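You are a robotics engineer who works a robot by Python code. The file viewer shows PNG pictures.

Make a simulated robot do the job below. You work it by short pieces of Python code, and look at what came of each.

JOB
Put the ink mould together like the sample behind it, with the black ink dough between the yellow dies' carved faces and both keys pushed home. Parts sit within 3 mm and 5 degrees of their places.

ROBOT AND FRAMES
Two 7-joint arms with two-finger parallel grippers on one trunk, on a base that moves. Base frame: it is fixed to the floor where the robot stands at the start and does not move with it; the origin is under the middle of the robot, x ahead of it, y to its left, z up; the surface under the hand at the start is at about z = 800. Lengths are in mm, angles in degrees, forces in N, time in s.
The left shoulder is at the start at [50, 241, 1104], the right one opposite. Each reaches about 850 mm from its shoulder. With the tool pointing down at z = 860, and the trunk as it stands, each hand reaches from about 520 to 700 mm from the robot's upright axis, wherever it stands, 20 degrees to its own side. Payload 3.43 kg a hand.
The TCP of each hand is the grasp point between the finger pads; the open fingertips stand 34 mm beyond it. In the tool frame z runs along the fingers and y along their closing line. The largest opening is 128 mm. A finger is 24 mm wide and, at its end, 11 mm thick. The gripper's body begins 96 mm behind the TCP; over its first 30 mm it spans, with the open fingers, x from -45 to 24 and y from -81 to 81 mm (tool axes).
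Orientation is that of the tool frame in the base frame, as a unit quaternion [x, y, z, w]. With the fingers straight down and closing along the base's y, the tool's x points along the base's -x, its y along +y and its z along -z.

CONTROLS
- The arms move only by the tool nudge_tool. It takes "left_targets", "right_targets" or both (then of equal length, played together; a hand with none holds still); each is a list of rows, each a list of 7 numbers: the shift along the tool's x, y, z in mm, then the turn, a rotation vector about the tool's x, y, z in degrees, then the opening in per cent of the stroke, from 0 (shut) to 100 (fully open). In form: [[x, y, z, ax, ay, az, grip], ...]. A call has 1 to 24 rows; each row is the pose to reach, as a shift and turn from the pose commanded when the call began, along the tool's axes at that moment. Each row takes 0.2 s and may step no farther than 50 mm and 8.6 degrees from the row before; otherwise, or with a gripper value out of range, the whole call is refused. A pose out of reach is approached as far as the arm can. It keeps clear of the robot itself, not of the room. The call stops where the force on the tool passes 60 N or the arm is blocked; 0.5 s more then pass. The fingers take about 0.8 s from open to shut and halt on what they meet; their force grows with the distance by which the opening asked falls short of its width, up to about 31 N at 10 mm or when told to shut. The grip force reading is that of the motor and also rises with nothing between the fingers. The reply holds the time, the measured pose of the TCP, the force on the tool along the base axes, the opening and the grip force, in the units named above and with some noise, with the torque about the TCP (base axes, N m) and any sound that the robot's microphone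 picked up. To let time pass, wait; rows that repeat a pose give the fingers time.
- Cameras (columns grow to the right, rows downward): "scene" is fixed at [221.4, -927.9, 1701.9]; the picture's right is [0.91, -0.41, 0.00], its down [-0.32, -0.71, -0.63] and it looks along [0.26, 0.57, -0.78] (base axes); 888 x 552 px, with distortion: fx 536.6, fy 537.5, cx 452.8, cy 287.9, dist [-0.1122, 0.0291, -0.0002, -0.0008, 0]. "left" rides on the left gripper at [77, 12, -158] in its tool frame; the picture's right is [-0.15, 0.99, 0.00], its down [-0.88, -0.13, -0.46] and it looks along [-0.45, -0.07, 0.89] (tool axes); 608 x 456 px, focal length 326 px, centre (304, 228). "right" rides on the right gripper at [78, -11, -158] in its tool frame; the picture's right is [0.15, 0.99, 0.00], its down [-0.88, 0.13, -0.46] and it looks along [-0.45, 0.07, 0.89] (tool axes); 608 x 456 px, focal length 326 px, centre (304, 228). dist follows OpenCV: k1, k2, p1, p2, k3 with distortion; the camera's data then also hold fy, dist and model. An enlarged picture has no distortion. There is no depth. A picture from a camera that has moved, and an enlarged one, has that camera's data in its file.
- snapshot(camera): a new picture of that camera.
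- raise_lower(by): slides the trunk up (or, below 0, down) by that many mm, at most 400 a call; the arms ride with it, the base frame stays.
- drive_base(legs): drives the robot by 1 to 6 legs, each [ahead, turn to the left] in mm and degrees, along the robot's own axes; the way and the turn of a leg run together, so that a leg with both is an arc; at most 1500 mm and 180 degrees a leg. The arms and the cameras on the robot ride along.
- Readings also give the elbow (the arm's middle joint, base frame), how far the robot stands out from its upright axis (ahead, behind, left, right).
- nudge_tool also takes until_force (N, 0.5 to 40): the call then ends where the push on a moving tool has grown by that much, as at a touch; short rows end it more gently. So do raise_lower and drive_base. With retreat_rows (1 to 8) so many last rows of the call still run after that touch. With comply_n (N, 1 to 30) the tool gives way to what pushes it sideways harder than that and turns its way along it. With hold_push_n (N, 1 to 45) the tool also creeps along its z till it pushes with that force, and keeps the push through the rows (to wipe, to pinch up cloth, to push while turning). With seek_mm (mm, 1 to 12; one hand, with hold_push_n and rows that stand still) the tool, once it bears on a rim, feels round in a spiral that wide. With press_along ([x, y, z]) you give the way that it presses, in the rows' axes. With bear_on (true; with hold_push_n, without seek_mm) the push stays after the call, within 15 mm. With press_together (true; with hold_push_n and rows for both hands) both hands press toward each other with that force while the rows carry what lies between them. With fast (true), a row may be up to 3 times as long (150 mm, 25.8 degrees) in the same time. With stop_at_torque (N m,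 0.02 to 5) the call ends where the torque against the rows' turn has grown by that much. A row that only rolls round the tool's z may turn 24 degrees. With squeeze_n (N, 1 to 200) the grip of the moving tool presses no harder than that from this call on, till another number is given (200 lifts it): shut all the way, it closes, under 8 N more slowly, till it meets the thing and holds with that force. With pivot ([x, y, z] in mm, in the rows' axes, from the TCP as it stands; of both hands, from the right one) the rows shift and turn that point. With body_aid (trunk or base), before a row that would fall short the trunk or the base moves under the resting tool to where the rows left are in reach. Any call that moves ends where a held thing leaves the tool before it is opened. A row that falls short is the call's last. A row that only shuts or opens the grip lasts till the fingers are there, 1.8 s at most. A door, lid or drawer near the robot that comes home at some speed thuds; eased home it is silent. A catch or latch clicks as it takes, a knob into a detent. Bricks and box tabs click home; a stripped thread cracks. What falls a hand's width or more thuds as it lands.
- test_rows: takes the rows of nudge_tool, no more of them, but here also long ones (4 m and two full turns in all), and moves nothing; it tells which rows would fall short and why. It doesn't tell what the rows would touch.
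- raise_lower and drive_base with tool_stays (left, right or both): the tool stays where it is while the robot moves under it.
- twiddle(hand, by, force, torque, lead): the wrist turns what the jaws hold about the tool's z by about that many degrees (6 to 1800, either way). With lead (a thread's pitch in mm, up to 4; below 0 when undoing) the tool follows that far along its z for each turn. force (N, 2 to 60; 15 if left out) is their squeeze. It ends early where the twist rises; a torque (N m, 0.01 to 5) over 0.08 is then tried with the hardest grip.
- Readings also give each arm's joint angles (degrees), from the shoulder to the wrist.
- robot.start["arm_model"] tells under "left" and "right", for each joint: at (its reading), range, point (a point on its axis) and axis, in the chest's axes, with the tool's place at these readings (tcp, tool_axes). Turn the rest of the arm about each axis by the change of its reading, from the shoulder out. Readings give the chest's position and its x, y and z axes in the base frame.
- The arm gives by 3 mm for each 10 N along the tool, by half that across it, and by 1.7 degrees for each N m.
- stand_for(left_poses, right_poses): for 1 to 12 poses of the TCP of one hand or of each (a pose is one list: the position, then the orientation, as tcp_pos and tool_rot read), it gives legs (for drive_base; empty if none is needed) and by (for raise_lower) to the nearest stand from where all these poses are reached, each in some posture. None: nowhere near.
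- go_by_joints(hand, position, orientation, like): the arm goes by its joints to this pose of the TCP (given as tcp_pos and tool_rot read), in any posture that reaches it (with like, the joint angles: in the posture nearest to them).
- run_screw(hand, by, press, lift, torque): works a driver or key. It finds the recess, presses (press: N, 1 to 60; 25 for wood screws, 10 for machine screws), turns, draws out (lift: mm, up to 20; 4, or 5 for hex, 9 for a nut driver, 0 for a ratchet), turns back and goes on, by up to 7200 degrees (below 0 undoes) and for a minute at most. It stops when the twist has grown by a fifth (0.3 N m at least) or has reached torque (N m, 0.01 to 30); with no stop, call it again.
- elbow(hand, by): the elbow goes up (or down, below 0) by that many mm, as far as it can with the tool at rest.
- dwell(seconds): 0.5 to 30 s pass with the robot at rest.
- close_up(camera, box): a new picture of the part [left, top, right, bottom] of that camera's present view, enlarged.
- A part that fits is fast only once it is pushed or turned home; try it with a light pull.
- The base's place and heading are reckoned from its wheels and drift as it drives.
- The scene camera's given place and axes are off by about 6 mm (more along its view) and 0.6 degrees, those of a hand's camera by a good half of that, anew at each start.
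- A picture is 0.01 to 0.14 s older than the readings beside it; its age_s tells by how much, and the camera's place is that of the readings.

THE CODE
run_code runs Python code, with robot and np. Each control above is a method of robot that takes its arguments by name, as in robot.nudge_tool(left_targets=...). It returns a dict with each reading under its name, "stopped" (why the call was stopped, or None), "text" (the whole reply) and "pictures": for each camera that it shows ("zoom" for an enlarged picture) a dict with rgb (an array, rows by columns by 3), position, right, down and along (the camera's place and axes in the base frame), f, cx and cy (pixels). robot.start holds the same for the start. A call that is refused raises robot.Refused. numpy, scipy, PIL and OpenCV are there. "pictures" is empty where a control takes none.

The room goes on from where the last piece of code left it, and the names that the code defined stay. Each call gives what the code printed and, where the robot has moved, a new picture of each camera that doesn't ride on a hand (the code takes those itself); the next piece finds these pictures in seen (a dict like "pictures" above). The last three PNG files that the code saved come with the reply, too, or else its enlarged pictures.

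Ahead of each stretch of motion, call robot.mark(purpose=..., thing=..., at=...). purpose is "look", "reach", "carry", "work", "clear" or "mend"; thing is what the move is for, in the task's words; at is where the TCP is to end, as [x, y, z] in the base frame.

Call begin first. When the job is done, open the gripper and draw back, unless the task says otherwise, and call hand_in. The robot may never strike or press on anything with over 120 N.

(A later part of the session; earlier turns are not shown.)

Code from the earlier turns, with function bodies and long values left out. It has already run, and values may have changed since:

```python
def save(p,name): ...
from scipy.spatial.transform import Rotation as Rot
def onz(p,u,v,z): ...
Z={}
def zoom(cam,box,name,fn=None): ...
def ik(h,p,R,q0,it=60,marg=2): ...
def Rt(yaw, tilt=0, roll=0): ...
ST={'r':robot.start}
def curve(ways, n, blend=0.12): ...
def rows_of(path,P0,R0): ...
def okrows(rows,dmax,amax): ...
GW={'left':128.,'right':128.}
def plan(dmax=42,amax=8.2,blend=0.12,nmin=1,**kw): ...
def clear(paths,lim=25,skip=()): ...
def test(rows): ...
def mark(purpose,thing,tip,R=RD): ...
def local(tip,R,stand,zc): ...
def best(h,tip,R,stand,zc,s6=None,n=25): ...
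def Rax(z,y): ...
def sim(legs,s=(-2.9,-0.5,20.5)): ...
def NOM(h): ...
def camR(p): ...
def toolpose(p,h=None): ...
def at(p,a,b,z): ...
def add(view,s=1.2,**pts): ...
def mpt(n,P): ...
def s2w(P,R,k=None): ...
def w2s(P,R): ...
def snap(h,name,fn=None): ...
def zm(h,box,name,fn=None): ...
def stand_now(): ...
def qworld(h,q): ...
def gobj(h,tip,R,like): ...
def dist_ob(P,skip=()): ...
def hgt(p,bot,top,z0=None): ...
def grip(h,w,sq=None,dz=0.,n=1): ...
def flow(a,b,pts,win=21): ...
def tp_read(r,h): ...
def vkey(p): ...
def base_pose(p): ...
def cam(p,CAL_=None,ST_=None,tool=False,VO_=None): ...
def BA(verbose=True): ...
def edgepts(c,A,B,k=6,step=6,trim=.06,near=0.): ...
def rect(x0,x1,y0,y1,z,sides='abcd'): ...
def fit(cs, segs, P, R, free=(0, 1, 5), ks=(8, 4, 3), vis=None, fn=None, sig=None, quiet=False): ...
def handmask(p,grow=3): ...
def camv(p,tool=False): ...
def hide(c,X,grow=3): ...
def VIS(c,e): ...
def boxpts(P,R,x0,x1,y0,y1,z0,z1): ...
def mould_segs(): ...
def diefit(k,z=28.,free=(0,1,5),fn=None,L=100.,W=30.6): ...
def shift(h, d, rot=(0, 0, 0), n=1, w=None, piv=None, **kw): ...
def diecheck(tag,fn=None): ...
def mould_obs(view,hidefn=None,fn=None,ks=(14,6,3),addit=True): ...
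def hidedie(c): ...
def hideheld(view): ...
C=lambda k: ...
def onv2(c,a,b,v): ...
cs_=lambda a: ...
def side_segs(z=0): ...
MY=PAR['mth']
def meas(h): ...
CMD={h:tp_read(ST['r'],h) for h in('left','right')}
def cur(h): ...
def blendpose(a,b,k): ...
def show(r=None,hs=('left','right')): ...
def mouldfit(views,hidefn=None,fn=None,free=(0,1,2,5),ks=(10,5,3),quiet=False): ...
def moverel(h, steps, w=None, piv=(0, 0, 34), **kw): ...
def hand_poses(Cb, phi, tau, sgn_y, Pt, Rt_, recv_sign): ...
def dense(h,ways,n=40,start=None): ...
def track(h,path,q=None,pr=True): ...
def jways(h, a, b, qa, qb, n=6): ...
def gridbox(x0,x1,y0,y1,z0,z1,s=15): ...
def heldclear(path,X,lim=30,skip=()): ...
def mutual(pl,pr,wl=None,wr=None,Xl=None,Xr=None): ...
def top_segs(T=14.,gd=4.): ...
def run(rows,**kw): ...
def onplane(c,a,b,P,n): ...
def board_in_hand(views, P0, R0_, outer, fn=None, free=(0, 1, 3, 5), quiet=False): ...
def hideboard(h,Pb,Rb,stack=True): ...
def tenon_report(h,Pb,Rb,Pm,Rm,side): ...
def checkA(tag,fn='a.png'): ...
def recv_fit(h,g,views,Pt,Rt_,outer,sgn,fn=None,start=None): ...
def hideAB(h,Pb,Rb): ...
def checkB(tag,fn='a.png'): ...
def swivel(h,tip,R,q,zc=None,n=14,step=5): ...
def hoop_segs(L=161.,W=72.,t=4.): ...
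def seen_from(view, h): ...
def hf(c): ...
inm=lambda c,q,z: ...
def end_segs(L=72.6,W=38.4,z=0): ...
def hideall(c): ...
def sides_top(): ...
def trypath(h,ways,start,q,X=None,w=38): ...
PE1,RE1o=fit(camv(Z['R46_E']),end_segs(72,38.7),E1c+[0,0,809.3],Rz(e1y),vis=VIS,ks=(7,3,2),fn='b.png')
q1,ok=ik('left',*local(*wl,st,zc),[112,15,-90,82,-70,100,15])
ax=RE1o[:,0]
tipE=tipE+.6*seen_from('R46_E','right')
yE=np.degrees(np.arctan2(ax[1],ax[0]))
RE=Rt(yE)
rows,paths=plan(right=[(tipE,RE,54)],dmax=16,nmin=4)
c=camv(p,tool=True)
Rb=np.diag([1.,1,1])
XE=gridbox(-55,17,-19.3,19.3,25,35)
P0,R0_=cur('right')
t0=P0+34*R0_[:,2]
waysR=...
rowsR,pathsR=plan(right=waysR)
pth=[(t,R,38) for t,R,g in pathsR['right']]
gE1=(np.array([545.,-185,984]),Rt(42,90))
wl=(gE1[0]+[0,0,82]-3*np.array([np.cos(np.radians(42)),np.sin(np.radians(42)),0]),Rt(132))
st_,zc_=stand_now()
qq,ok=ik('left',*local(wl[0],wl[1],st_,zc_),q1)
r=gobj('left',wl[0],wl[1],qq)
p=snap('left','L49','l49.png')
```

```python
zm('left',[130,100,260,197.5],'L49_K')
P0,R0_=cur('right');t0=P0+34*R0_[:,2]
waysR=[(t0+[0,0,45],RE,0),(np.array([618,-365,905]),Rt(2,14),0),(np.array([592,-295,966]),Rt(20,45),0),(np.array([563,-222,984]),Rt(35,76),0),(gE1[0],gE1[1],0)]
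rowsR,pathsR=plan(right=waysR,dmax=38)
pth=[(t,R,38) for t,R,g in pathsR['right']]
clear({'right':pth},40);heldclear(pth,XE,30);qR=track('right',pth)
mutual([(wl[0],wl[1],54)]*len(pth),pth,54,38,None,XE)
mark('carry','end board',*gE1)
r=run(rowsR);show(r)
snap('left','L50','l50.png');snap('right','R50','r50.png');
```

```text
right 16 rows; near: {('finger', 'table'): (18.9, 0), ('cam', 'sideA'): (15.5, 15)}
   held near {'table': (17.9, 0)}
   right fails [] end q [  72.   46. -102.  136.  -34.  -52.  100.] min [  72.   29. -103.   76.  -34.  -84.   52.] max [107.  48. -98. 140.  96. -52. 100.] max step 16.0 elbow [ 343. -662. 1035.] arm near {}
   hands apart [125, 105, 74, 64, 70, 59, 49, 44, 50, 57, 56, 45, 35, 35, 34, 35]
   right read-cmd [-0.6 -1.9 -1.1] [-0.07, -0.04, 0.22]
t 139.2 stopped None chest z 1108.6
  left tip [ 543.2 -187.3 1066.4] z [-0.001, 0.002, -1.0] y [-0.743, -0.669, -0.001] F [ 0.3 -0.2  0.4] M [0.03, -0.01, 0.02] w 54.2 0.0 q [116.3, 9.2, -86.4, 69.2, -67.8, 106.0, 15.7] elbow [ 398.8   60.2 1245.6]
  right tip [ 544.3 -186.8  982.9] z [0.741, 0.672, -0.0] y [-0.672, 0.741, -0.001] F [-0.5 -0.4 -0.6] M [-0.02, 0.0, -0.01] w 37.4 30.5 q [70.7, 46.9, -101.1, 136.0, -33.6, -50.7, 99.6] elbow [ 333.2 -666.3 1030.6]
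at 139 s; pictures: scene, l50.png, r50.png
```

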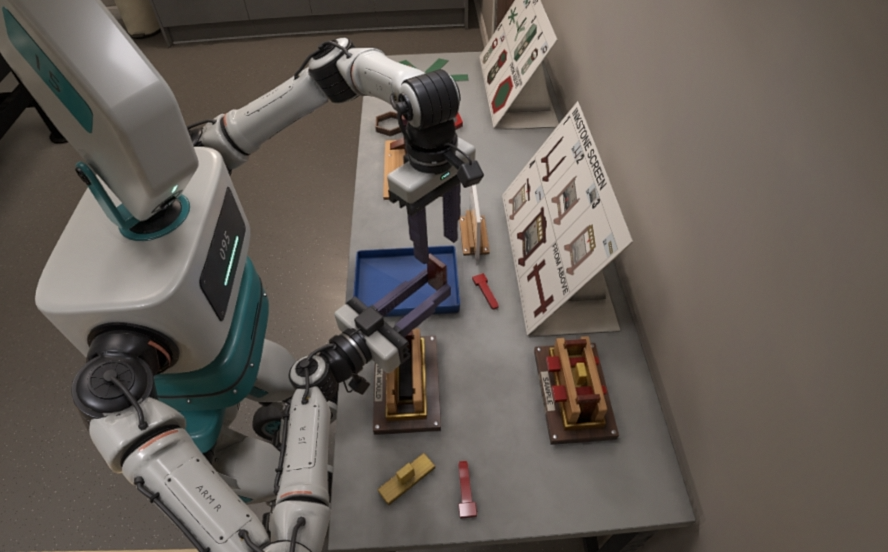

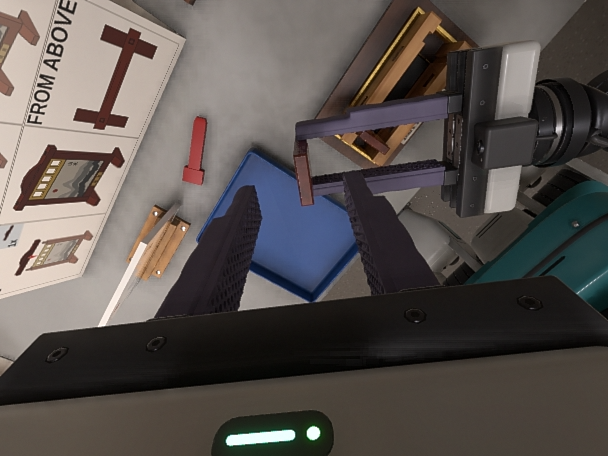

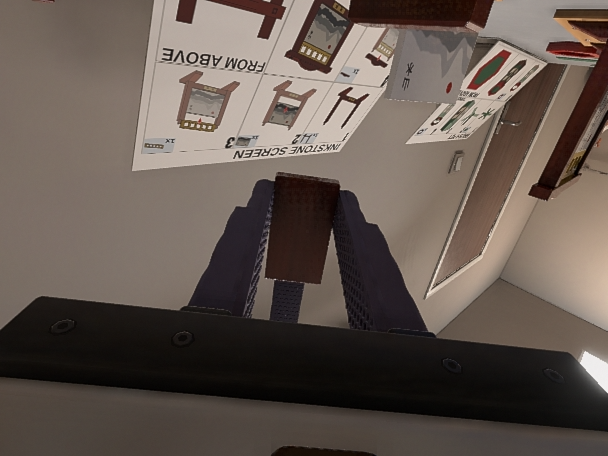

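```python
p=zm('left',[245,128,365,218],'L50_E')
c=camv(p)
Pr,Rr=meas('right')
Pb=Pr+Rr@np.array([-19.26,-.16,26.2+5]);print('board centre by right hand',Pb)
# board frame: x = width (along left tool x), y = thickness, z = up
Rb=np.stack([Rr[:,1],np.cross(-Rr[:,0],Rr[:,1]),-Rr[:,0]],1)
bs=rect(-19.35,19.35,-5,5,36)+[((-19.35,s*5,36),(-19.35,s*5,-30)) for s in(-1,1)]
Pb2,Rb2=fit(c,bs,Pb,Rb,free=(0,1,5),vis=VIS,fn='a.png',ks=(12,6,3))
Pl,Rl=meas('left');print('in left tool', Rl.T@(Pb2+36*Rb2[:,2]-Pl), Rl.T@Rb2)
```

```text
board centre by right hand [ 542.4 -188.8 1002.2]
  fit [542.16, -188.94, 1002.15] dx [-0.2, -0.14, -0.19] res [(0, 0, 43, -0.5), (0, 1, 11, 0.0), (0, 2, 43, -0.5), (0, 3, 12, 0.1), (0, 4, 17, 1.5), (0, 5, 15, -0.1)]
in left tool [ 0.5  1.9 62.2] [[-1.  0. -0.]
 [ 0.  1. -0.]
 [ 0. -0. -1.]]
at 139 s; pictures: a.png
```

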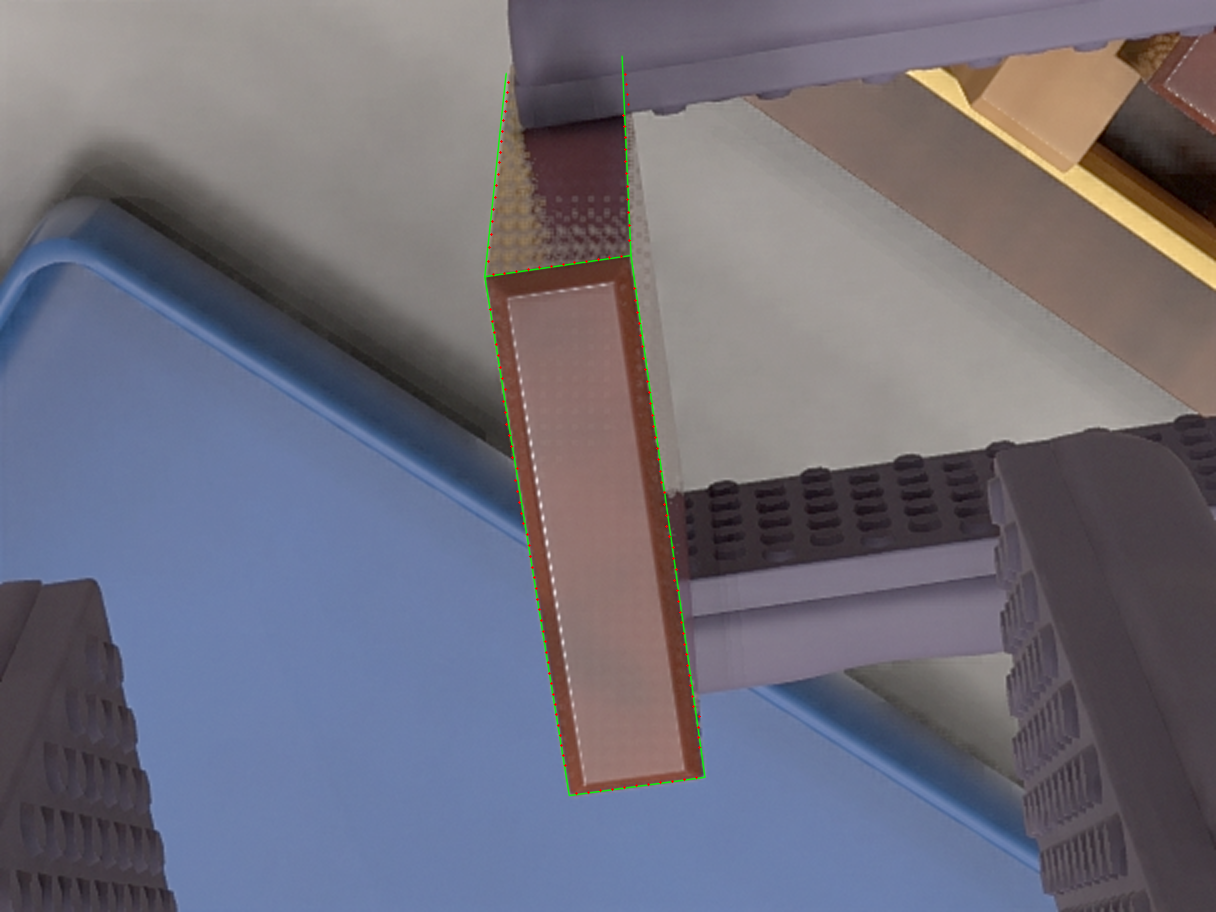

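```python
Pl,Rl=cur('left');Plm,Rlm=meas('left')
top=Rlm.T@(Pb2+36*Rb2[:,2]-Plm)
tipL=Pl+Rl@np.array([top[0],top[1],top[2]+19])
rows,paths=plan(left=[(Pl+Rl@np.array([top[0],top[1],top[2]-4]),Rl,34),(tipL,Rl,24)],dmax=18,nmin=4)
mark('reach','end board',tipL,Rl)
r=run(rows);show(r)
p=zm('left',[230,130,390,250],'L51_E','a.png')
r=grip('left',0,40);show(r)
p=zm('left',[230,130,390,250],'L52_E','b.png')
```

```text
left read-cmd [-1.6  1.8 -0.4] [-0.31, 0.19, -0.06]
t 140.6 stopped None chest z 1108.1
  left tip [ 540.6 -187.3 1018.8] z [-0.002, -0.001, -1.0] y [-0.743, -0.669, 0.003] F [0.  0.9 1. ] M [0.01, 0.0, 0.02] w 23.9 0.0 q [113.5, 11.6, -90.1, 76.1, -68.5, 99.8, 18.0] elbow [ 404.3   71.9 1231.8]
  right tip [ 544.3 -186.6  982.6] z [0.741, 0.672, -0.003] y [-0.672, 0.741, 0.002] F [-0.2 -0.2 -0.3] M [-0.0, 0.01, -0.01] w 37.4 30.5 q [70.8, 46.9, -101.1, 136.0, -33.3, -50.7, 99.5] elbow [ 333.6 -665.  1029.8]
   left read-cmd [-0.4  0.7 -0.2] [-0.26, 0.17, -0.05]
t 141.1 stopped None chest z 1108.1
  left tip [ 541.6 -188.  1019. ] z [-0.002, -0.001, -1.0] y [-0.743, -0.669, 0.003] F [ 0.5  0.5 -0.3] M [0.0, 0.0, 0.02] w 8.8 31.7 q [113.5, 11.5, -90.1, 76.1, -68.4, 99.8, 18.0] elbow [ 404.3   71.9 1231.8]
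  right tip [ 544.3 -187.   982.5] z [0.742, 0.67, -0.003] y [-0.67, 0.742, 0.002] F [ 0.1 -0.6 -0.3] M [0.02, -0.0, 0.01] w 37.4 31.2 q [70.8, 46.9, -101.0, 136.0, -33.3, -50.8, 99.5] elbow [ 333.6 -665.  1029.8]
at 141 s; pictures: scene, a.png, b.png
```

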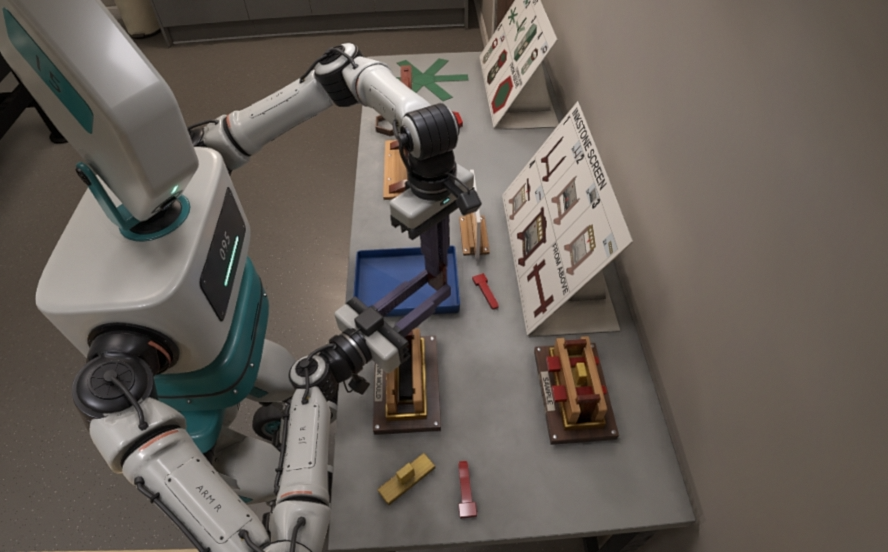

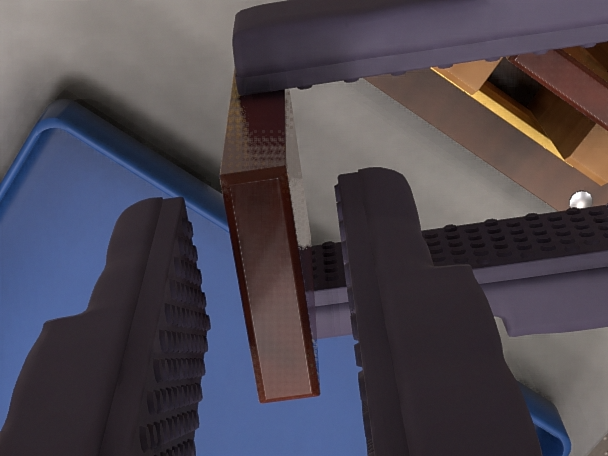

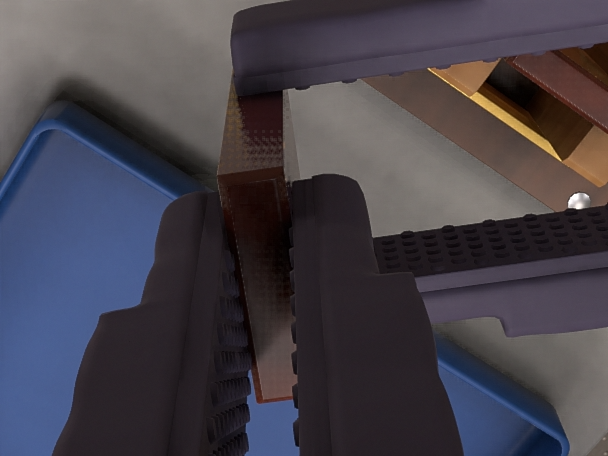

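```python
p=zoom('scene',[350,435,470,510],'S_die','sd.png');p['h']='scene';p['stand']=0
print([k for k in Z if k.startswith('R')])
gL=(np.array([473.6,-339,936.]),Rt(180+MY))
Pl,Rl=cur('left');tl=Pl+34*Rl[:,2]
Pr,Rr=cur('right');tr=Pr+34*Rr[:,2]
GW['right']=54
for gD in [(np.array([473,-468,870.]),Rt(-54)),(np.array([468,-490,880.]),Rt(-54)),(np.array([462,-505,885.]),Rt(-54))]:
    print(gD[0]);mutual([(gL[0]-[0,0,d],gL[1],10) for d in (0,30,65)],[(gD[0],gD[1],44)]*3)
GW['right']=0
```

```text
['R_base', 'R_topdie', 'R_robot', 'R_f1', 'R_f2', 'R_t1', 'R_t2', 'R1', 'R2', 'R2_base', 'R2_A', 'R3', 'R3_sample', 'R3_key', 'R3_die', 'R4', 'R4_key', 'R5', 'R6', 'R7', 'R7b', 'R8', 'R9', 'R9_die', 'R10', 'R10_die', 'R11', 'R11_die', 'R11_m', 'R12', 'R12_m', 'R12_die', 'R13', 'R13_m', 'R13_die', 'R14_m', 'R14_die', 'R15_m', 'R15_die', 'R16', 'R16_m', 'R16_h', 'R17', 'R18', 'R18_A', 'R18_k', 'R19', 'R19_A', 'R22', 'R22_A', 'R24_A', 'R25', 'R28_m', 'R31', 'R31_B2', 'R31_B', 'R32_B2', 'R32_B', 'R34', 'R34_b', 'R34_t', 'R34_m', 'R34_n', 'R35_m', 'R35_n', 'R35_t', 'R36_m', 'R36_n', 'R36_t', 'R36', 'R37', 'R37_H', 'R38', 'R38_H', 'R39', 'R39_H', 'R39_m', 'R39_f', 'R40', 'R40_H', 'R41', 'R41_E', 'R42_E', 'R43_E', 'R44', 'R44_t', 'R44_m', 'R45', 'R46', 'R46_E', 'R47', 'R48', 'R48_E', 'R50']
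[ 473. -468.  870.]
   hands apart [13, 10, 4]
[ 468. -490.  880.]
   hands apart [7, 8, 12]
[ 462. -505.  885.]
   hands apart [22, 22, 26]
at 141 s; pictures: sd.png
```

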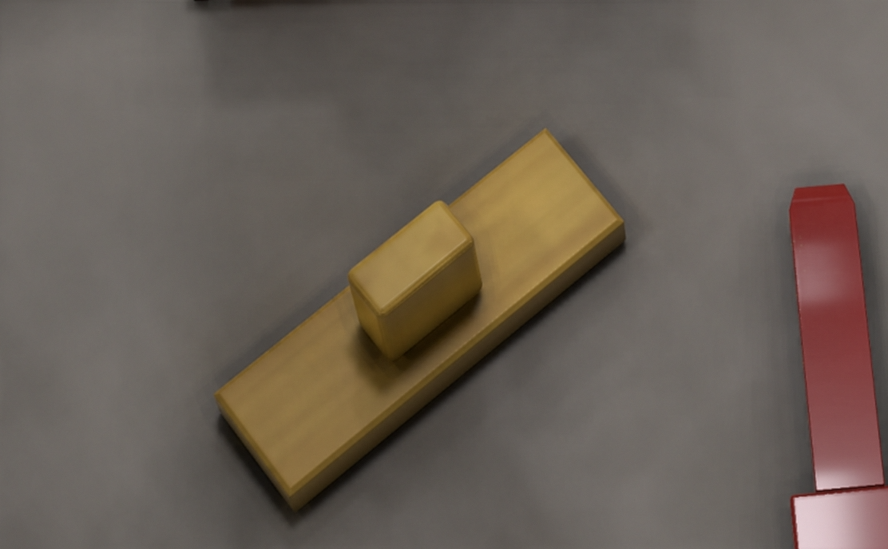

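```python
def Rw(ax,a): return Rot.from_rotvec(np.radians(a)*np.array(ax,float)).as_matrix()
d42=np.array([np.cos(np.radians(42)),np.sin(np.radians(42)),0])
gD=(np.array([470,-482,882.]),Rw((1,0,0),22)@Rt(-38))
XL=gridbox(-19.3,19.3,-5,5,15,87)
GW['right']=54
waysR=[(tr-45*d42,Rr,54),(np.array([478,-300,985.]),Rt(34,70),54),(np.array([465,-410,960.]),Rw((1,0,0),20)@Rt(0,28),50),(gD[0],gD[1],46)]
waysL=[(tl+[0,0,1],Rl,0),(tl+[-12,-20,0],Rt(136),0),(np.array([500,-275,1000.]),Rt(158),0),(np.array([475,-332,965.]),Rt(178),0),(gL[0],gL[1],0)]
rows,paths=plan(left=waysL,right=waysR,dmax=36)
pl=[(t,R,9) for t,R,g in paths['left']]
clear({'left':pl,'right':paths['right']},40);heldclear(pl,XL,30);track('left',pl);track('right',paths['right'])
mutual(pl,paths['right'],None,None,XL,None)
mutual([(gL[0]-[0,0,d],gL[1],10) for d in (0,30,65)],[(gD[0],gD[1],46)]*3)
test(rows)
GW['right']=0
for a,b in zip(pl,paths['right']): print(a[0].round(),b[0].round())
```

```text
left 18 rows; near: {}
right 18 rows; near: {('cam', 'sideA'): (28.4, 0)}
   held near {'sideA': (4.0, 17), 'sideB': (4.0, 17)}
   left fails [] end q [112. -11. -98.  72. -66.  86.  80.] min [112. -11. -98.  71. -68.  86.  20.] max [115.  11. -90.  76. -64. 100.  80.] max step 5.0 elbow [ 404.  -47. 1219.] arm near {}
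   right fails [1, 2, 3, 4, 5, 6, 7, 8, 9] end q [ 141.   68. -146.  113.  123.  -65.   66.] min [  70.   50. -146.  113.  -43.  -65.   63.] max [ 161.   72. -102.  144.  123.  -23.  123.] max step 72.0 elbow [ 219. -735. 1197.] arm near {}
   hands apart [6, 21, 35, 46, 51, 52, 53, 56, 61, 64, 54, 51, 54, 52, 57, 65, 73, 76]
   hands apart [76, 66, 66]
right hand would fall short: row 2, 3, 4, 5, 6, 7, 8, 9, 10, 11, 12, 13, 14, 15, 16, 17, 18 (row 2: joint 4 at its end (1 is at the shoulder); short by 6.0 mm and 1.0 degrees; another posture of the arm reaches the last pose; with body_aid the robot looks for a place from which the rows are in reach)
[ 539. -194. 1019.] [ 532. -198.  984.]
[ 532. -205. 1019.] [ 512. -222.  984.]
[ 526. -217. 1017.] [ 496. -254.  984.]
[ 522. -227. 1014.] [ 484. -284.  984.]
[ 517. -236. 1011.] [ 477. -309.  983.]
[ 513. -246. 1008.] [ 475. -326.  979.]
[ 508. -256. 1005.] [ 473. -343.  975.]
[ 504. -266. 1003.] [ 471. -361.  971.]
[ 500. -276.  999.] [ 469. -378.  967.]
[ 496. -285.  994.] [ 467. -395.  963.]
[ 491. -294.  988.] [ 466. -410.  957.]
[ 487. -304.  982.] [ 466. -424.  945.]
[ 483. -313.  977.] [ 467. -436.  932.]
[ 479. -322.  971.] [ 468. -448.  918.]
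[ 476. -330.  963.] [ 469. -461.  905.]
[ 474. -335.  951.] [ 469. -471.  893.]
[ 474. -338.  941.] [ 470. -478.  886.]
[ 474. -339.  936.] [ 470. -482.  882.]
at 141 s; pictures: scene
```

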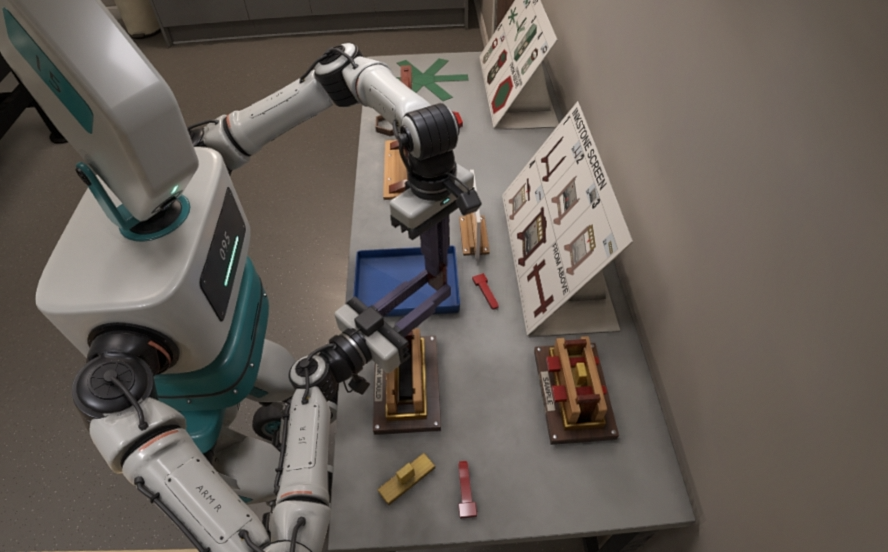

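```python
GW['right']=54
for gD in [(np.array([470,-482,882.]),Rw((1,0,0),22)@Rt(-38)),(np.array([478,-505,885.]),Rw((1,0,0),12)@Rt(-40)),(np.array([480,-535,900.]),Rt(-45))]:
    waysR=[(tr-22*d42,Rt(42,86),54),(np.array([535,-275,980.]),Rt(32,60),54),(np.array([520,-400,950.]),Rw((1,0,0),10)@Rt(0,18),50),(gD[0],gD[1],46)]
    waysL=[(tl+[0,0,12],Rl,0),(tl+[-5,-15,14],Rt(136),0),(np.array([500,-275,1005.]),Rt(158),0),(np.array([475,-332,965.]),Rt(178),0),(gL[0],gL[1],0)]
    rows,paths=plan(left=waysL,right=waysR,dmax=36)
    pl=[(t,R,9) for t,R,g in paths['left']]
    clear({'left':pl,'right':paths['right']},40);heldclear(pl,XL,30);track('left',pl);q_=track('right',paths['right'])
    mutual(pl,paths['right'],None,None,XL,None)
    mutual([(gL[0]-[0,0,d],gL[1],10) for d in (0,30,65)],[(gD[0],gD[1],46)]*3)
    test(rows)
    q_=trypath('right',[(np.array([473,-468,860.]),Rt(-54)),(np.array([473,-468,820.]),Rt(-54))],gD,q_)
    q_=trypath('right',[(np.array([473,-468,920.]),Rt(-44)),(np.array([474,-283,920.]),Rt(0)),(np.array([474,-283,860.]),Rt(0))],(np.array([473,-468,820.]),Rt(-54)),q_)
    print()
GW['right']=0
```

```text
left 18 rows; near: {}
right 18 rows; near: {('cam', 'sideA'): (30.2, 0)}
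   held near {'sideA': (4.0, 17), 'sideB': (4.0, 17)}
   left fails [] end q [112. -11. -98.  72. -65.  86.  80.] min [112. -11. -98.  71. -68.  86.  19.] max [116.  11. -90.  75. -64. 101.  80.] max step 5.0 elbow [ 404.  -47. 1219.] arm near {}
   right fails [1, 2, 3, 4, 5] end q [ 141.   68. -146.  113.  123.  -65.   66.] min [  74.   48. -146.  113.  -27.  -65.   63.] max [ 147.   68. -102.  144.  123.  -44.   97.] max step 20.0 elbow [ 219. -735. 1197.] arm near {}
   hands apart [6, 11, 9, 8, 10, 14, 19, 25, 22, 17, 14, 16, 29, 36, 48, 61, 71, 76]
   hands apart [76, 66, 66]
right hand would fall short: row 3, 4, 5, 6, 7, 8, 9, 10, 11, 12, 13, 14, 15, 16, 17, 18 (row 3: joint 4 at its end (1 is at the shoulder); short by 20.0 mm and 8.0 degrees; another posture of the arm reaches the last pose; with body_aid the robot looks for a place from which the rows are in reach)
right 36 rows; near: {('finger', 'table'): (20.0, 35)}
   right fails [] end q [ 132.   45. -146.  118.  107.  -57.  108.] min [ 132.   45. -146.  113.  107.  -65.   67.] max [ 141.   68. -146.  118.  123.  -57.  108.] max step 2.0 elbow [ 306. -662. 1248.] arm near {}
right 36 rows; near: {('finger', 'table'): (24.7, 0), ('finger', 'sideA'): (4.0, 35), ('finger', 'sideB'): (4.0, 33), ('finger', 'end2'): (13.0, 34), ('finger', 'stack'): (17.0, 35), ('finger', 'hoop'): (24.0, 35)}
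   right fails [] end q [ 124.   18. -125.  109.  117.  -61.   73.] min [ 124.   18. -146.  108.  108.  -71.   72.] max [ 142.   47. -122.  118.  123.  -58.  107.] max step 2.0 elbow [ 380. -534. 1266.] arm near {}

left 18 rows; near: {}
right 18 rows; near: {('cam', 'sideA'): (30.1, 0)}
   held near {'sideA': (4.0, 17), 'sideB': (4.0, 17)}
   left fails [] end q [112. -11. -98.  72. -65.  86.  80.] min [112. -11. -98.  71. -68.  86.  19.] max [116.  11. -90.  75. -64. 101.  80.] max step 5.0 elbow [ 404.  -47. 1219.] arm near {}
   right fails [1, 2, 3, 4, 5] end q [ 142.   62. -146.  113.  118.  -68.   74.] min [  74.   48. -146.  113.  -27.  -68.   64.] max [ 147.   62. -102.  144.  118.  -44.   97.] max step 20.0 elbow [ 233. -721. 1220.] arm near {}
   hands apart [6, 11, 9, 8, 10, 13, 18, 24, 22, 17, 13, 15, 24, 29, 43, 56, 62, 62]
   hands apart [62, 62, 64]
right hand would fall short: row 3, 4, 5, 6, 7, 8, 9, 10, 11, 12, 13, 14, 15, 16, 17, 18 (row 3: joint 4 at its end (1 is at the shoulder); short by 20.0 mm and 8.0 degrees; another posture of the arm reaches the last pose; with body_aid the robot looks for a place from which the rows are in reach)
right 36 rows; near: {('finger', 'table'): (20.0, 35)}
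   right fails [] end q [ 132.   45. -146.  118.  107.  -57.  108.] min [ 132.   45. -146.  113.  107.  -68.   74.] max [ 142.   62. -146.  118.  118.  -57.  108.] max step 1.0 elbow [ 306. -662. 1248.] arm near {}
right 36 rows; near: {('finger', 'table'): (24.7, 0), ('finger', 'sideA'): (4.0, 35), ('finger', 'sideB'): (4.0, 33), ('finger', 'end2'): (13.0, 34), ('finger', 'stack'): (17.0, 35), ('finger', 'hoop'): (24.0, 35)}
   right fails [] end q [ 124.   18. -125.  109.  117.  -61.   73.] min [ 124.   18. -146.  108.  108.  -71.   72.] max [ 142.   47. -122.  118.  123.  -58.  107.] max step 2.0 elbow [ 380. -534. 1266.] arm near {}

left 19 rows; near: {}
right 19 rows; near: {('cam', 'sideA'): (29.5, 0)}
   held near {'sideA': (4.0, 18), 'sideB': (4.0, 18)}
   left fails [] end q [112. -11. -98.  72. -65.  86.  80.] min [112. -11. -98.  71. -68.  86.  18.] max [116.  11. -90.  75. -64. 101.  80.] max step 4.0 elbow [ 404.  -47. 1219.] arm near {}
   right fails [1, 2, 3, 4, 5] end q [ 145.   57. -146.  113.  113.  -74.   84.] min [  74.   48. -146.  113.  -27.  -74.   65.] max [ 148.   57. -102.  144.  113.  -44.   97.] max step 19.0 elbow [ 243. -705. 1245.] arm near {}
   hands apart [6, 11, 10, 9, 11, 14, 18, 26, 30, 17, 16, 13, 20, 23, 28, 39, 47, 45, 45]
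   hands apart [45, 45, 53]
right hand would fall short: row 3, 4, 5, 6, 7, 8, 9, 10, 11, 12, 13, 14, 15, 16, 17, 18, 19 (row 3: joint 4 at its end (1 is at the shoulder); short by 18.0 mm and 7.0 degrees; another posture of the arm reaches the last pose; with body_aid the robot looks for a place from which the rows are in reach)
right 36 rows; near: {('finger', 'table'): (20.0, 35)}
   right fails [] end q [ 132.   45. -146.  118.  107.  -57.  108.] min [ 132.   45. -146.  113.  107.  -74.   85.] max [ 144.   56. -145.  118.  113.  -57.  108.] max step 1.0 elbow [ 306. -663. 1247.] arm near {}
right 36 rows; near: {('finger', 'table'): (24.7, 0), ('finger', 'sideA'): (4.0, 35), ('finger', 'sideB'): (4.0, 33), ('finger', 'end2'): (13.0, 34), ('finger', 'stack'): (17.0, 35), ('finger', 'hoop'): (24.0, 35)}
   right fails [] end q [ 124.   19. -125.  109.  117.  -61.   73.] min [ 124.   19. -146.  108.  108.  -71.   72.] max [ 141.   47. -122.  118.  123.  -58.  107.] max step 2.0 elbow [ 380. -534. 1265.] arm near {}
at 141 s; pictures: scene
```

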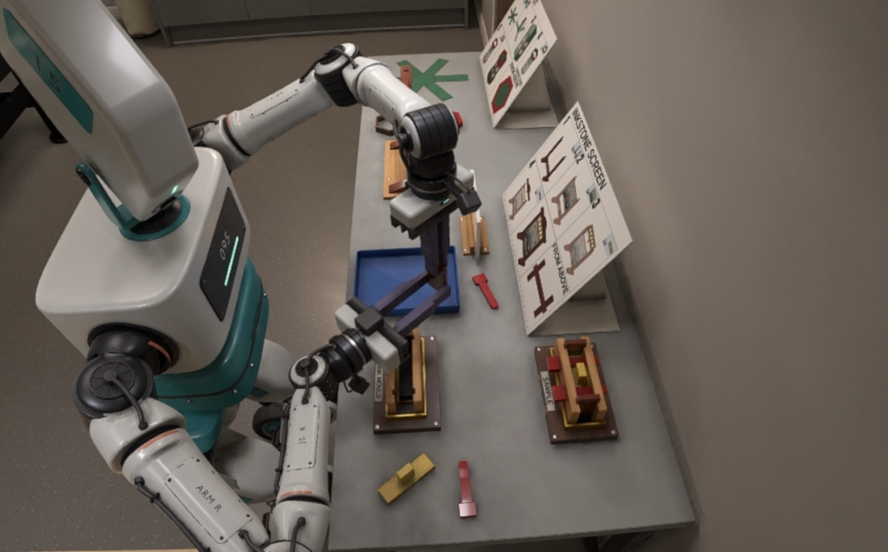

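```python
GW['right']=54
gD=(np.array([474,-485,882.]),Rw((1,0,0),18)@Rt(-42))
qD=[132,55,-135,113,115,-65,72]
W=jways('right',(tr,Rr),gD,ST['r']['right_joint angles'],qD,6)
for t,R in W: print(t.round(),R[:,2].round(2),R[:,0].round(2))
for lift in (0,):
    waysR=[(np.array([t[0],t[1],max(t[2],z)]),R,54) for (t,R),z in zip(W[1:-1],(975,965,950,930,905))]+[(gD[0],gD[1],46)]
    pth=dense('right',[(w[0],w[1]) for w in waysR],20)
    clear({'right':pth},40);track('right',pth)
GW['right']=0
```

```text
[ 545. -186.  984.] [ 0.7  0.7 -0. ] [ 0. -0. -1.]
[ 602. -263.  912.] [ 0.8  0.5 -0.3] [-0.3 -0.1 -0.9]
[ 625. -359.  862.] [ 0.8  0.2 -0.6] [-0.6 -0.1 -0.8]
[ 611. -448.  834.] [ 0.7  0.  -0.8] [-0.8  0.  -0.6]
[ 569. -504.  825.] [ 0.4 -0.1 -0.9] [-0.9  0.3 -0.4]
[ 516. -514.  839.] [ 0.2  0.1 -1. ] [-0.8  0.5 -0.1]
[ 474. -485.  882.] [ 0.   0.3 -0.9] [-0.7  0.6  0.2]
right 20 rows; near: {('cam', 'sideA'): (18.3, 0)}
   right fails [] end q [ 104.   74. -100.  113.  109.  -80.   80.] min [  73.   48. -102.  113.  -28.  -84.   73.] max [ 110.   74. -100.  138.  109.  -51.   98.] max step 13.0 elbow [ 230. -744. 1131.] arm near {}
at 141 s; pictures: none, as the robot has not moved
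```

```python
def ortho(R): U_,_,V_=np.linalg.svd(R);return U_@V_
GW['right']=54
waysR=[(tr-13*d42-[0,0,5],Rt(42,84),54),(np.array([548,-228,968.]),Rt(39,74),54),(np.array([578,-300,950.]),W[1][1]@np.eye(3),54),(np.array([585,-380,930.]),W[2][1],54),(np.array([565,-455,908.]),W[3][1],52),(np.array([515,-492,892.]),W[5][1],48),(gD[0],gD[1],46)]
waysR[2]=(waysR[2][0],Rt(27,62),54)
waysL=[(tl+[2,2,32],Rl,0),(tl+[-14,-30,30],Rt(160),0),(np.array([492,-290,1010.]),Rt(174),0),(np.array([475,-334,962.]),Rt(179),0),(gL[0],gL[1],0)]
n=22
pL=curve([(tl,Rl,0)]+waysL,n,.1)
pR=curve([(tr,Rr,54)]+waysR,n-4,.12);pR=[(tr-2*d42,Rr,54)]+pR+[pR[-1]]*3
rows={'left':rows_of(pL,*cur('left')),'right':rows_of(pR,*cur('right'))}
print(okrows(rows['left'],45,8.3),okrows(rows['right'],45,8.3))
pl=[(t,R,9) for t,R,g in pL]
clear({'left':pl,'right':pR},40);heldclear(pl,XL,30);track('left',pl);q_=track('right',pR)
mutual(pl,pR,None,None,XL,None)
test(rows)
for a,b in zip(pl,pR): print(a[0].round(),b[0].round())
GW['right']=0
```

```text
True False
left 22 rows; near: {}
right 22 rows; near: {('cam', 'sideA'): (16.8, 0)}
   held near {'sideA': (4.0, 21), 'sideB': (4.0, 21)}
   left fails [] end q [112. -11. -98.  72. -65.  86.  80.] min [112. -11. -98.  71. -68.  86.  17.] max [118.  11. -89.  75. -62. 103.  80.] max step 5.0 elbow [ 403.  -47. 1220.] arm near {}
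   right fails [] end q [ 105.   74. -101.  113.  109.  -80.   80.] min [  71.   47. -106.  113.  -33.  -82.   79.] max [ 108.   74. -101.  142.  109.  -51.   99.] max step 15.0 elbow [ 230. -744. 1131.] arm near {}
   hands apart [9, 7, 13, 24, 39, 70, 107, 138, 149, 159, 157, 142, 126, 118, 109, 99, 93, 83, 72, 65, 64, 62]
every row is in reach
[ 542. -188. 1027.] [ 543. -187.  984.]
[ 543. -187. 1040.] [ 542. -192.  981.]
[ 543. -189. 1050.] [ 542. -209.  974.]
[ 541. -192. 1051.] [ 552. -238.  966.]
[ 539. -196. 1051.] [ 567. -273.  957.]
[ 537. -200. 1050.] [ 577. -312.  947.]
[ 535. -204. 1050.] [ 582. -355.  936.]
[ 533. -208. 1050.] [ 581. -393.  926.]
[ 532. -211. 1050.] [ 574. -423.  917.]
[ 530. -215. 1049.] [ 565. -448.  910.]
[ 526. -223. 1046.] [ 556. -462.  905.]
[ 519. -236. 1040.] [ 546. -469.  902.]
[ 512. -251. 1032.] [ 536. -476.  899.]
[ 504. -265. 1023.] [ 526. -484.  896.]
[ 497. -280. 1015.] [ 515. -489.  892.]
[ 491. -294. 1005.] [ 501. -490.  889.]
[ 486. -306.  992.] [ 487. -487.  885.]
[ 481. -318.  979.] [ 478. -486.  883.]
[ 477. -329.  965.] [ 474. -485.  882.]
[ 475. -336.  951.] [ 474. -485.  882.]
[ 474. -338.  941.] [ 474. -485.  882.]
[ 474. -339.  936.] [ 474. -485.  882.]
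at 141 s; pictures: scene
```

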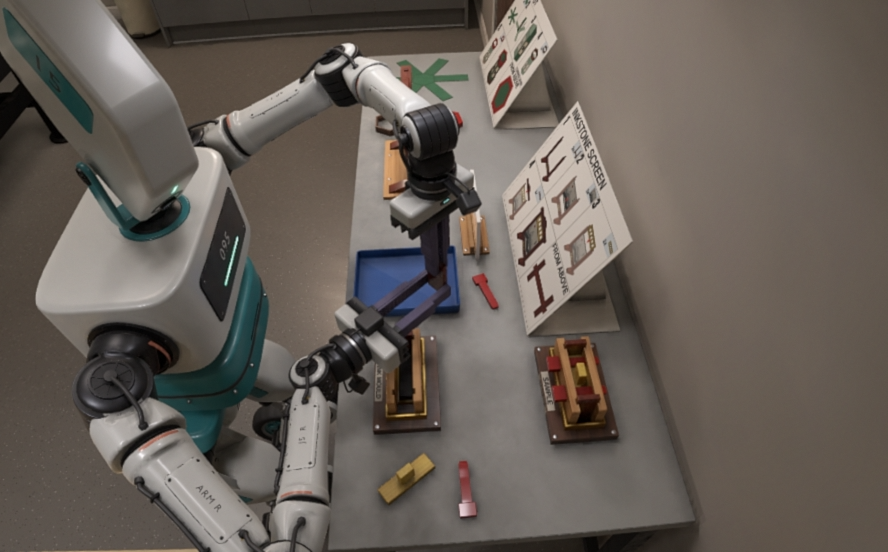

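```python
mark('clear','end board',tr,Rr)
r=grip('right',54,200)
n=24
pL=curve([(tl,Rl,0)]+waysL,n,.1)
pR=curve([(tr,Rr,54)]+waysR,n-2,.12);pR=[(tr-2*d42,Rr,54),(tr-5*d42-[0,0,1],Rr,54)]+curve([(tr-5*d42-[0,0,1],Rr,54)]+waysR,n-2,.12)
rows={'left':rows_of(pL,*cur('left')),'right':rows_of(pR,*cur('right'))}
ok=okrows(rows['left'],48,8.5) and okrows(rows['right'],48,8.5);print(ok)
pl=[(t,R,9) for t,R,g in pL]
mutual(pl,pR,None,None,XL,None);clear({'right':pR},30)
assert ok
mark('carry','end board',*gL)
r=run(rows);show(r)
snap('left','L53','l53.png');snap('right','R53','r53.png');
```

```text
right read-cmd [-0.5 -1.2 -0.9] [0.05, 0.13, -0.03]
True
   hands apart [8, 10, 7, 10, 18, 26, 41, 65, 93, 121, 135, 140, 138, 129, 112, 95, 85, 77, 67, 59, 58, 57, 61, 62]
right 24 rows; near: {('cam', 'sideA'): (16.8, 0)}
   left read-cmd [ 0.7 -1.4  0.5] [-0.0, -0.0, -0.07]
   right read-cmd [-1.1 -0.3  0.8] [-0.19, 0.13, -0.29]
t 147.5 stopped None chest z 1111.0
  left tip [ 474.3 -340.3  936.5] z [0.0, 0.0, -1.0] y [-0.004, -1.0, 0.0] F [-0.1 -0.1 -0.3] M [0.04, -0.02, -0.01] w 8.8 30.9 q [111.7, -10.9, -97.7, 71.9, -66.1, 85.8, 79.9] elbow [ 404.7  -44.7 1221. ]
  right tip [ 472.9 -485.4  882.7] z [-0.001, 0.306, -0.952] y [0.673, 0.704, 0.226] F [0.1 0.3 0.3] M [-0.0, 0.01, -0.01] w 46.9 0.1 q [101.0, 73.9, -97.2, 113.5, 108.0, -80.5, 81.1] elbow [ 223.8 -744.7 1126.4]
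at 148 s; pictures: scene, l53.png, r53.png
```

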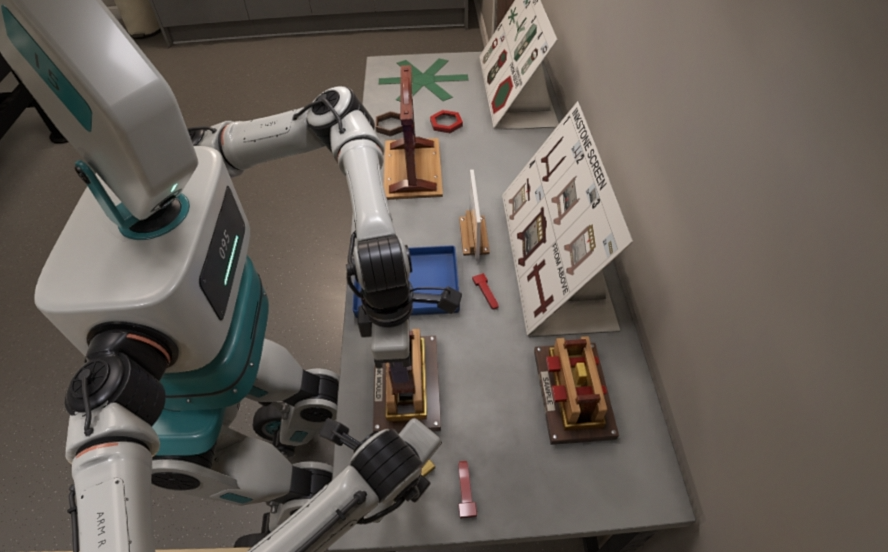

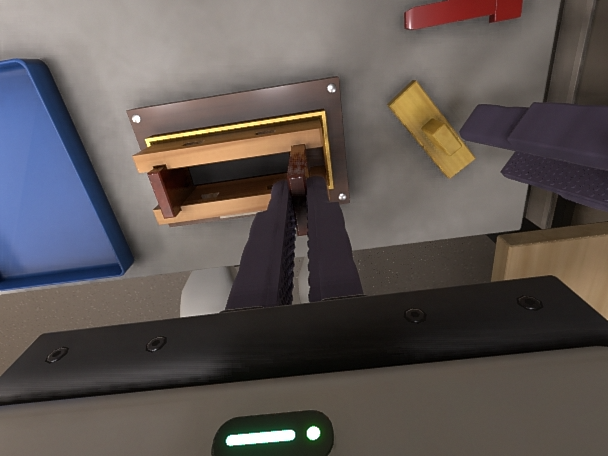

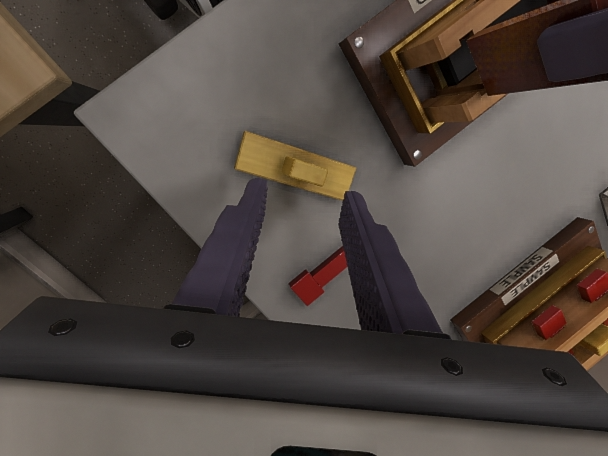

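```python
zm('left',[246,115,350,193],'L53_m','a.png')
zm('right',[400,0,560,120],'R53_m','b.png')
zm('right',[225,110,365,215],'R53_D')
zm('left',[110,60,370,255],'L53_all','c.png')
```

```text
at 148 s; pictures: a.png, b.png, c.png
```

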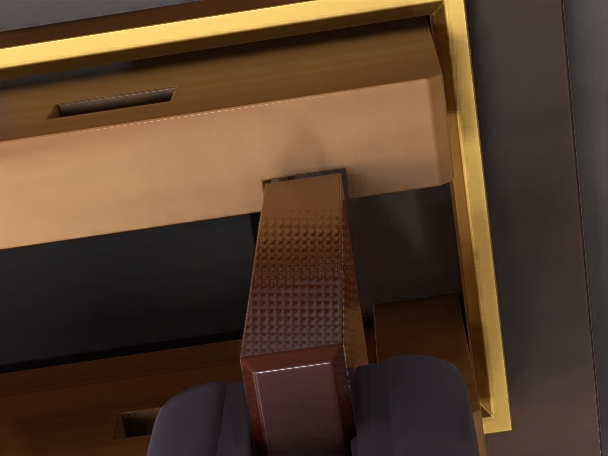

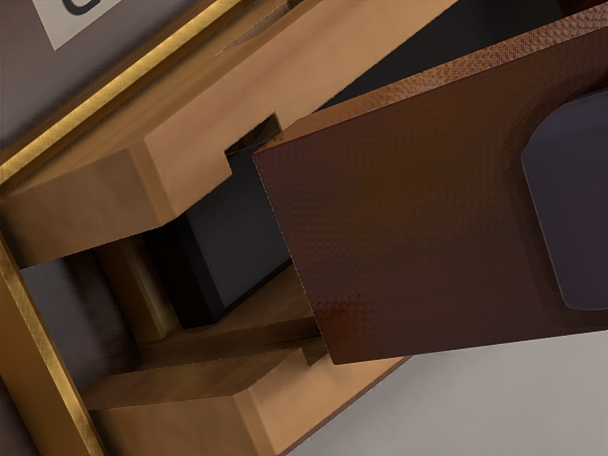

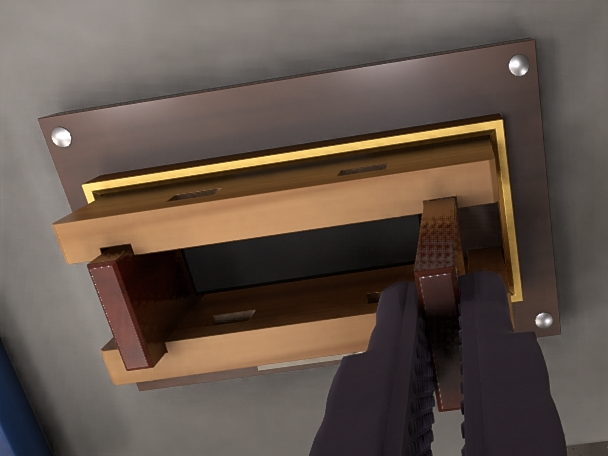

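```python
cL=camv(Z['L53_m']);cR=camv(Z['R53_m'])
ct=camv(Z['L53_m'],tool=True)
# board in left tool frame
bs=[((19.35,-5,-34.5),(19.35,5,-34.5)),((19.35,-5,34.5),(19.35,5,34.5))]+[((19.35,s*5,-34),(19.35,s*5,34)) for s in(-1,1)]+[((19.35,-5,-34.5),(5,-5,-34.5))]
PbL,RbL=fit(ct,bs,[0,0,51.2],np.eye(3),free=(0,1,2,3,4),vis=None,fn='a.png',ks=(10,5,3),sig=[1.5,1,1,1,1])
zs=878.5
print('L groove B',onz(cL,262,181,zs),onz(cL,346,168,zs),'inner',onz(cL,348,198,zs),'A',onz(cL,376,340,zs))
Pl,Rl=s2w(*base_pose(Z['L53_m']))
for z in (883.5,884.5,885.5): print('L board',z,onz(cL,265,183,z),onz(cL,342,174,z))
print('board corners by tool',[ (Pl+Rl@(PbL+RbL@np.array([a,b,36]))).round(1) for a in(19.35,-19.35) for b in(-5,5)])
print('R groove A',onz(cR,224,152,zs),onz(cR,276,113,zs),onz(cR,231,173,zs),'B',onz(cR,303,348,zs),onz(cR,308,366,zs))
for z in (883.5,884.5,885.5): print('R board',z,onz(cR,254,155,z),onz(cR,333,364,z))
```

```text
fit [1.73, 0.23, 47.62] dx [1.73, 0.23, -3.58, -0.62, 1.84] res [(0, 0, 15, 0.0), (0, 1, 13, -0.0), (0, 2, 32, -0.0), (0, 3, 31, -0.0), (0, 4, 5, -0.2)]
L groove B [ 493.9 -334.9  878.5] [ 494.  -346.1  878.5] inner [ 490.1 -345.8  878.5] A [ 470.3 -346.8  878.5]
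L board 883.5 [ 494.8 -335.6  883.5] [ 494.4 -345.6  883.5]
L board 884.5 [ 495.  -335.7  884.5] [ 494.7 -345.6  884.5]
L board 885.5 [ 495.2 -335.8  885.5] [ 494.9 -345.7  885.5]
board corners by tool [array([ 496.6, -336.1,  887.5]), array([ 496.5, -346.1,  887.6]), array([ 457.9, -335.9,  886.2]), array([ 457.9, -345.9,  886.3])]
R groove A [ 452.4 -345.4  878.5] [ 452.5 -334.3  878.5] [ 455.9 -345.6  878.5] B [ 488.7 -345.3  878.5] [ 492.1 -345.7  878.5]
R board 883.5 [ 454.6 -344.7  883.5] [ 492.5 -345.2  883.5]
R board 884.5 [ 454.4 -345.5  884.5] [ 492.1 -346.   884.5]
R board 885.5 [ 454.2 -346.3  885.5] [ 491.7 -346.8  885.5]
at 148 s; pictures: a.png
```

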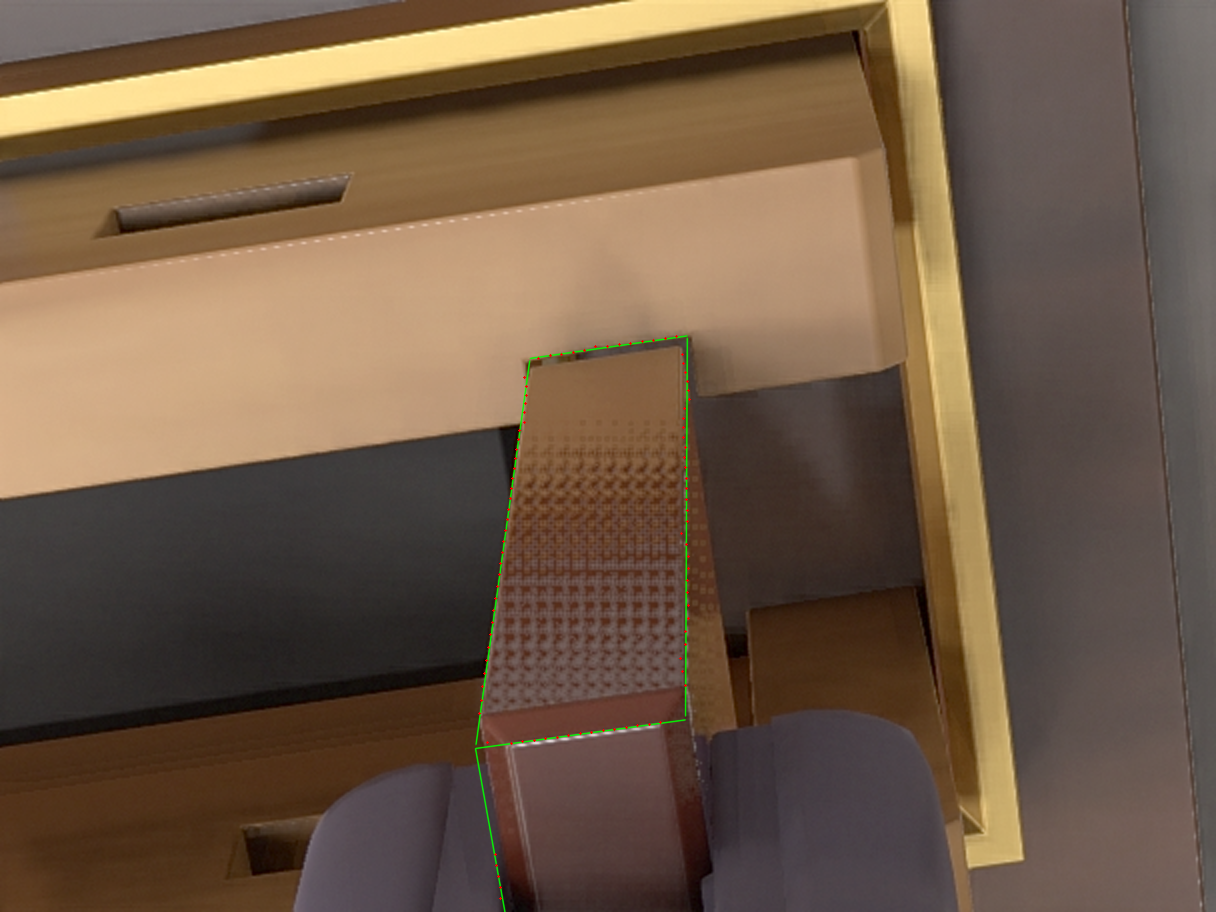

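```python
Pl,Rl=cur('left');tl=Pl+34*Rl[:,2]
mark('carry','end board',tl+[-1.2,0,-65],Rl)
steps=[((-1.2,0,-1),(0,0,.25)),((-1.2,0,-5),(0,0,.25))]+[((-1.2,0,-z),(0,0,.25)) for z in (10,20,32,44,54,60,64,67,69)]
r=moverel('left',steps,until_force=4);show(r,['left'])
zm('left',[190,100,370,235],'L54_m','a.png')
zm('right',[380,0,560,135],'R54_m','b.png')
save(Z['R3_sample'],'c.png')
```

```text
left read-cmd [-0.5  1.6 -0. ] [0.13, -0.09, -0.3]
t 151.2 stopped stopped in row 11 (left hand): the force on the tool changed by as much as was asked; the commanded pose now lies on the row's line, as far along as the tool got chest z 1111.0
  left tip [ 472.2 -337.8  871.7] z [0.002, 0.002, -1.0] y [-0.004, -1.0, -0.002] F [0.9 0.1 2. ] M [0.0, -0.03, -0.01] w 8.8 31.1 q [106.2, -11.3, -102.6, 75.0, -70.3, 79.5, 82.2] elbow [ 413.5  -50.8 1192.3]
at 151 s; pictures: scene, a.png, b.png, c.png
```

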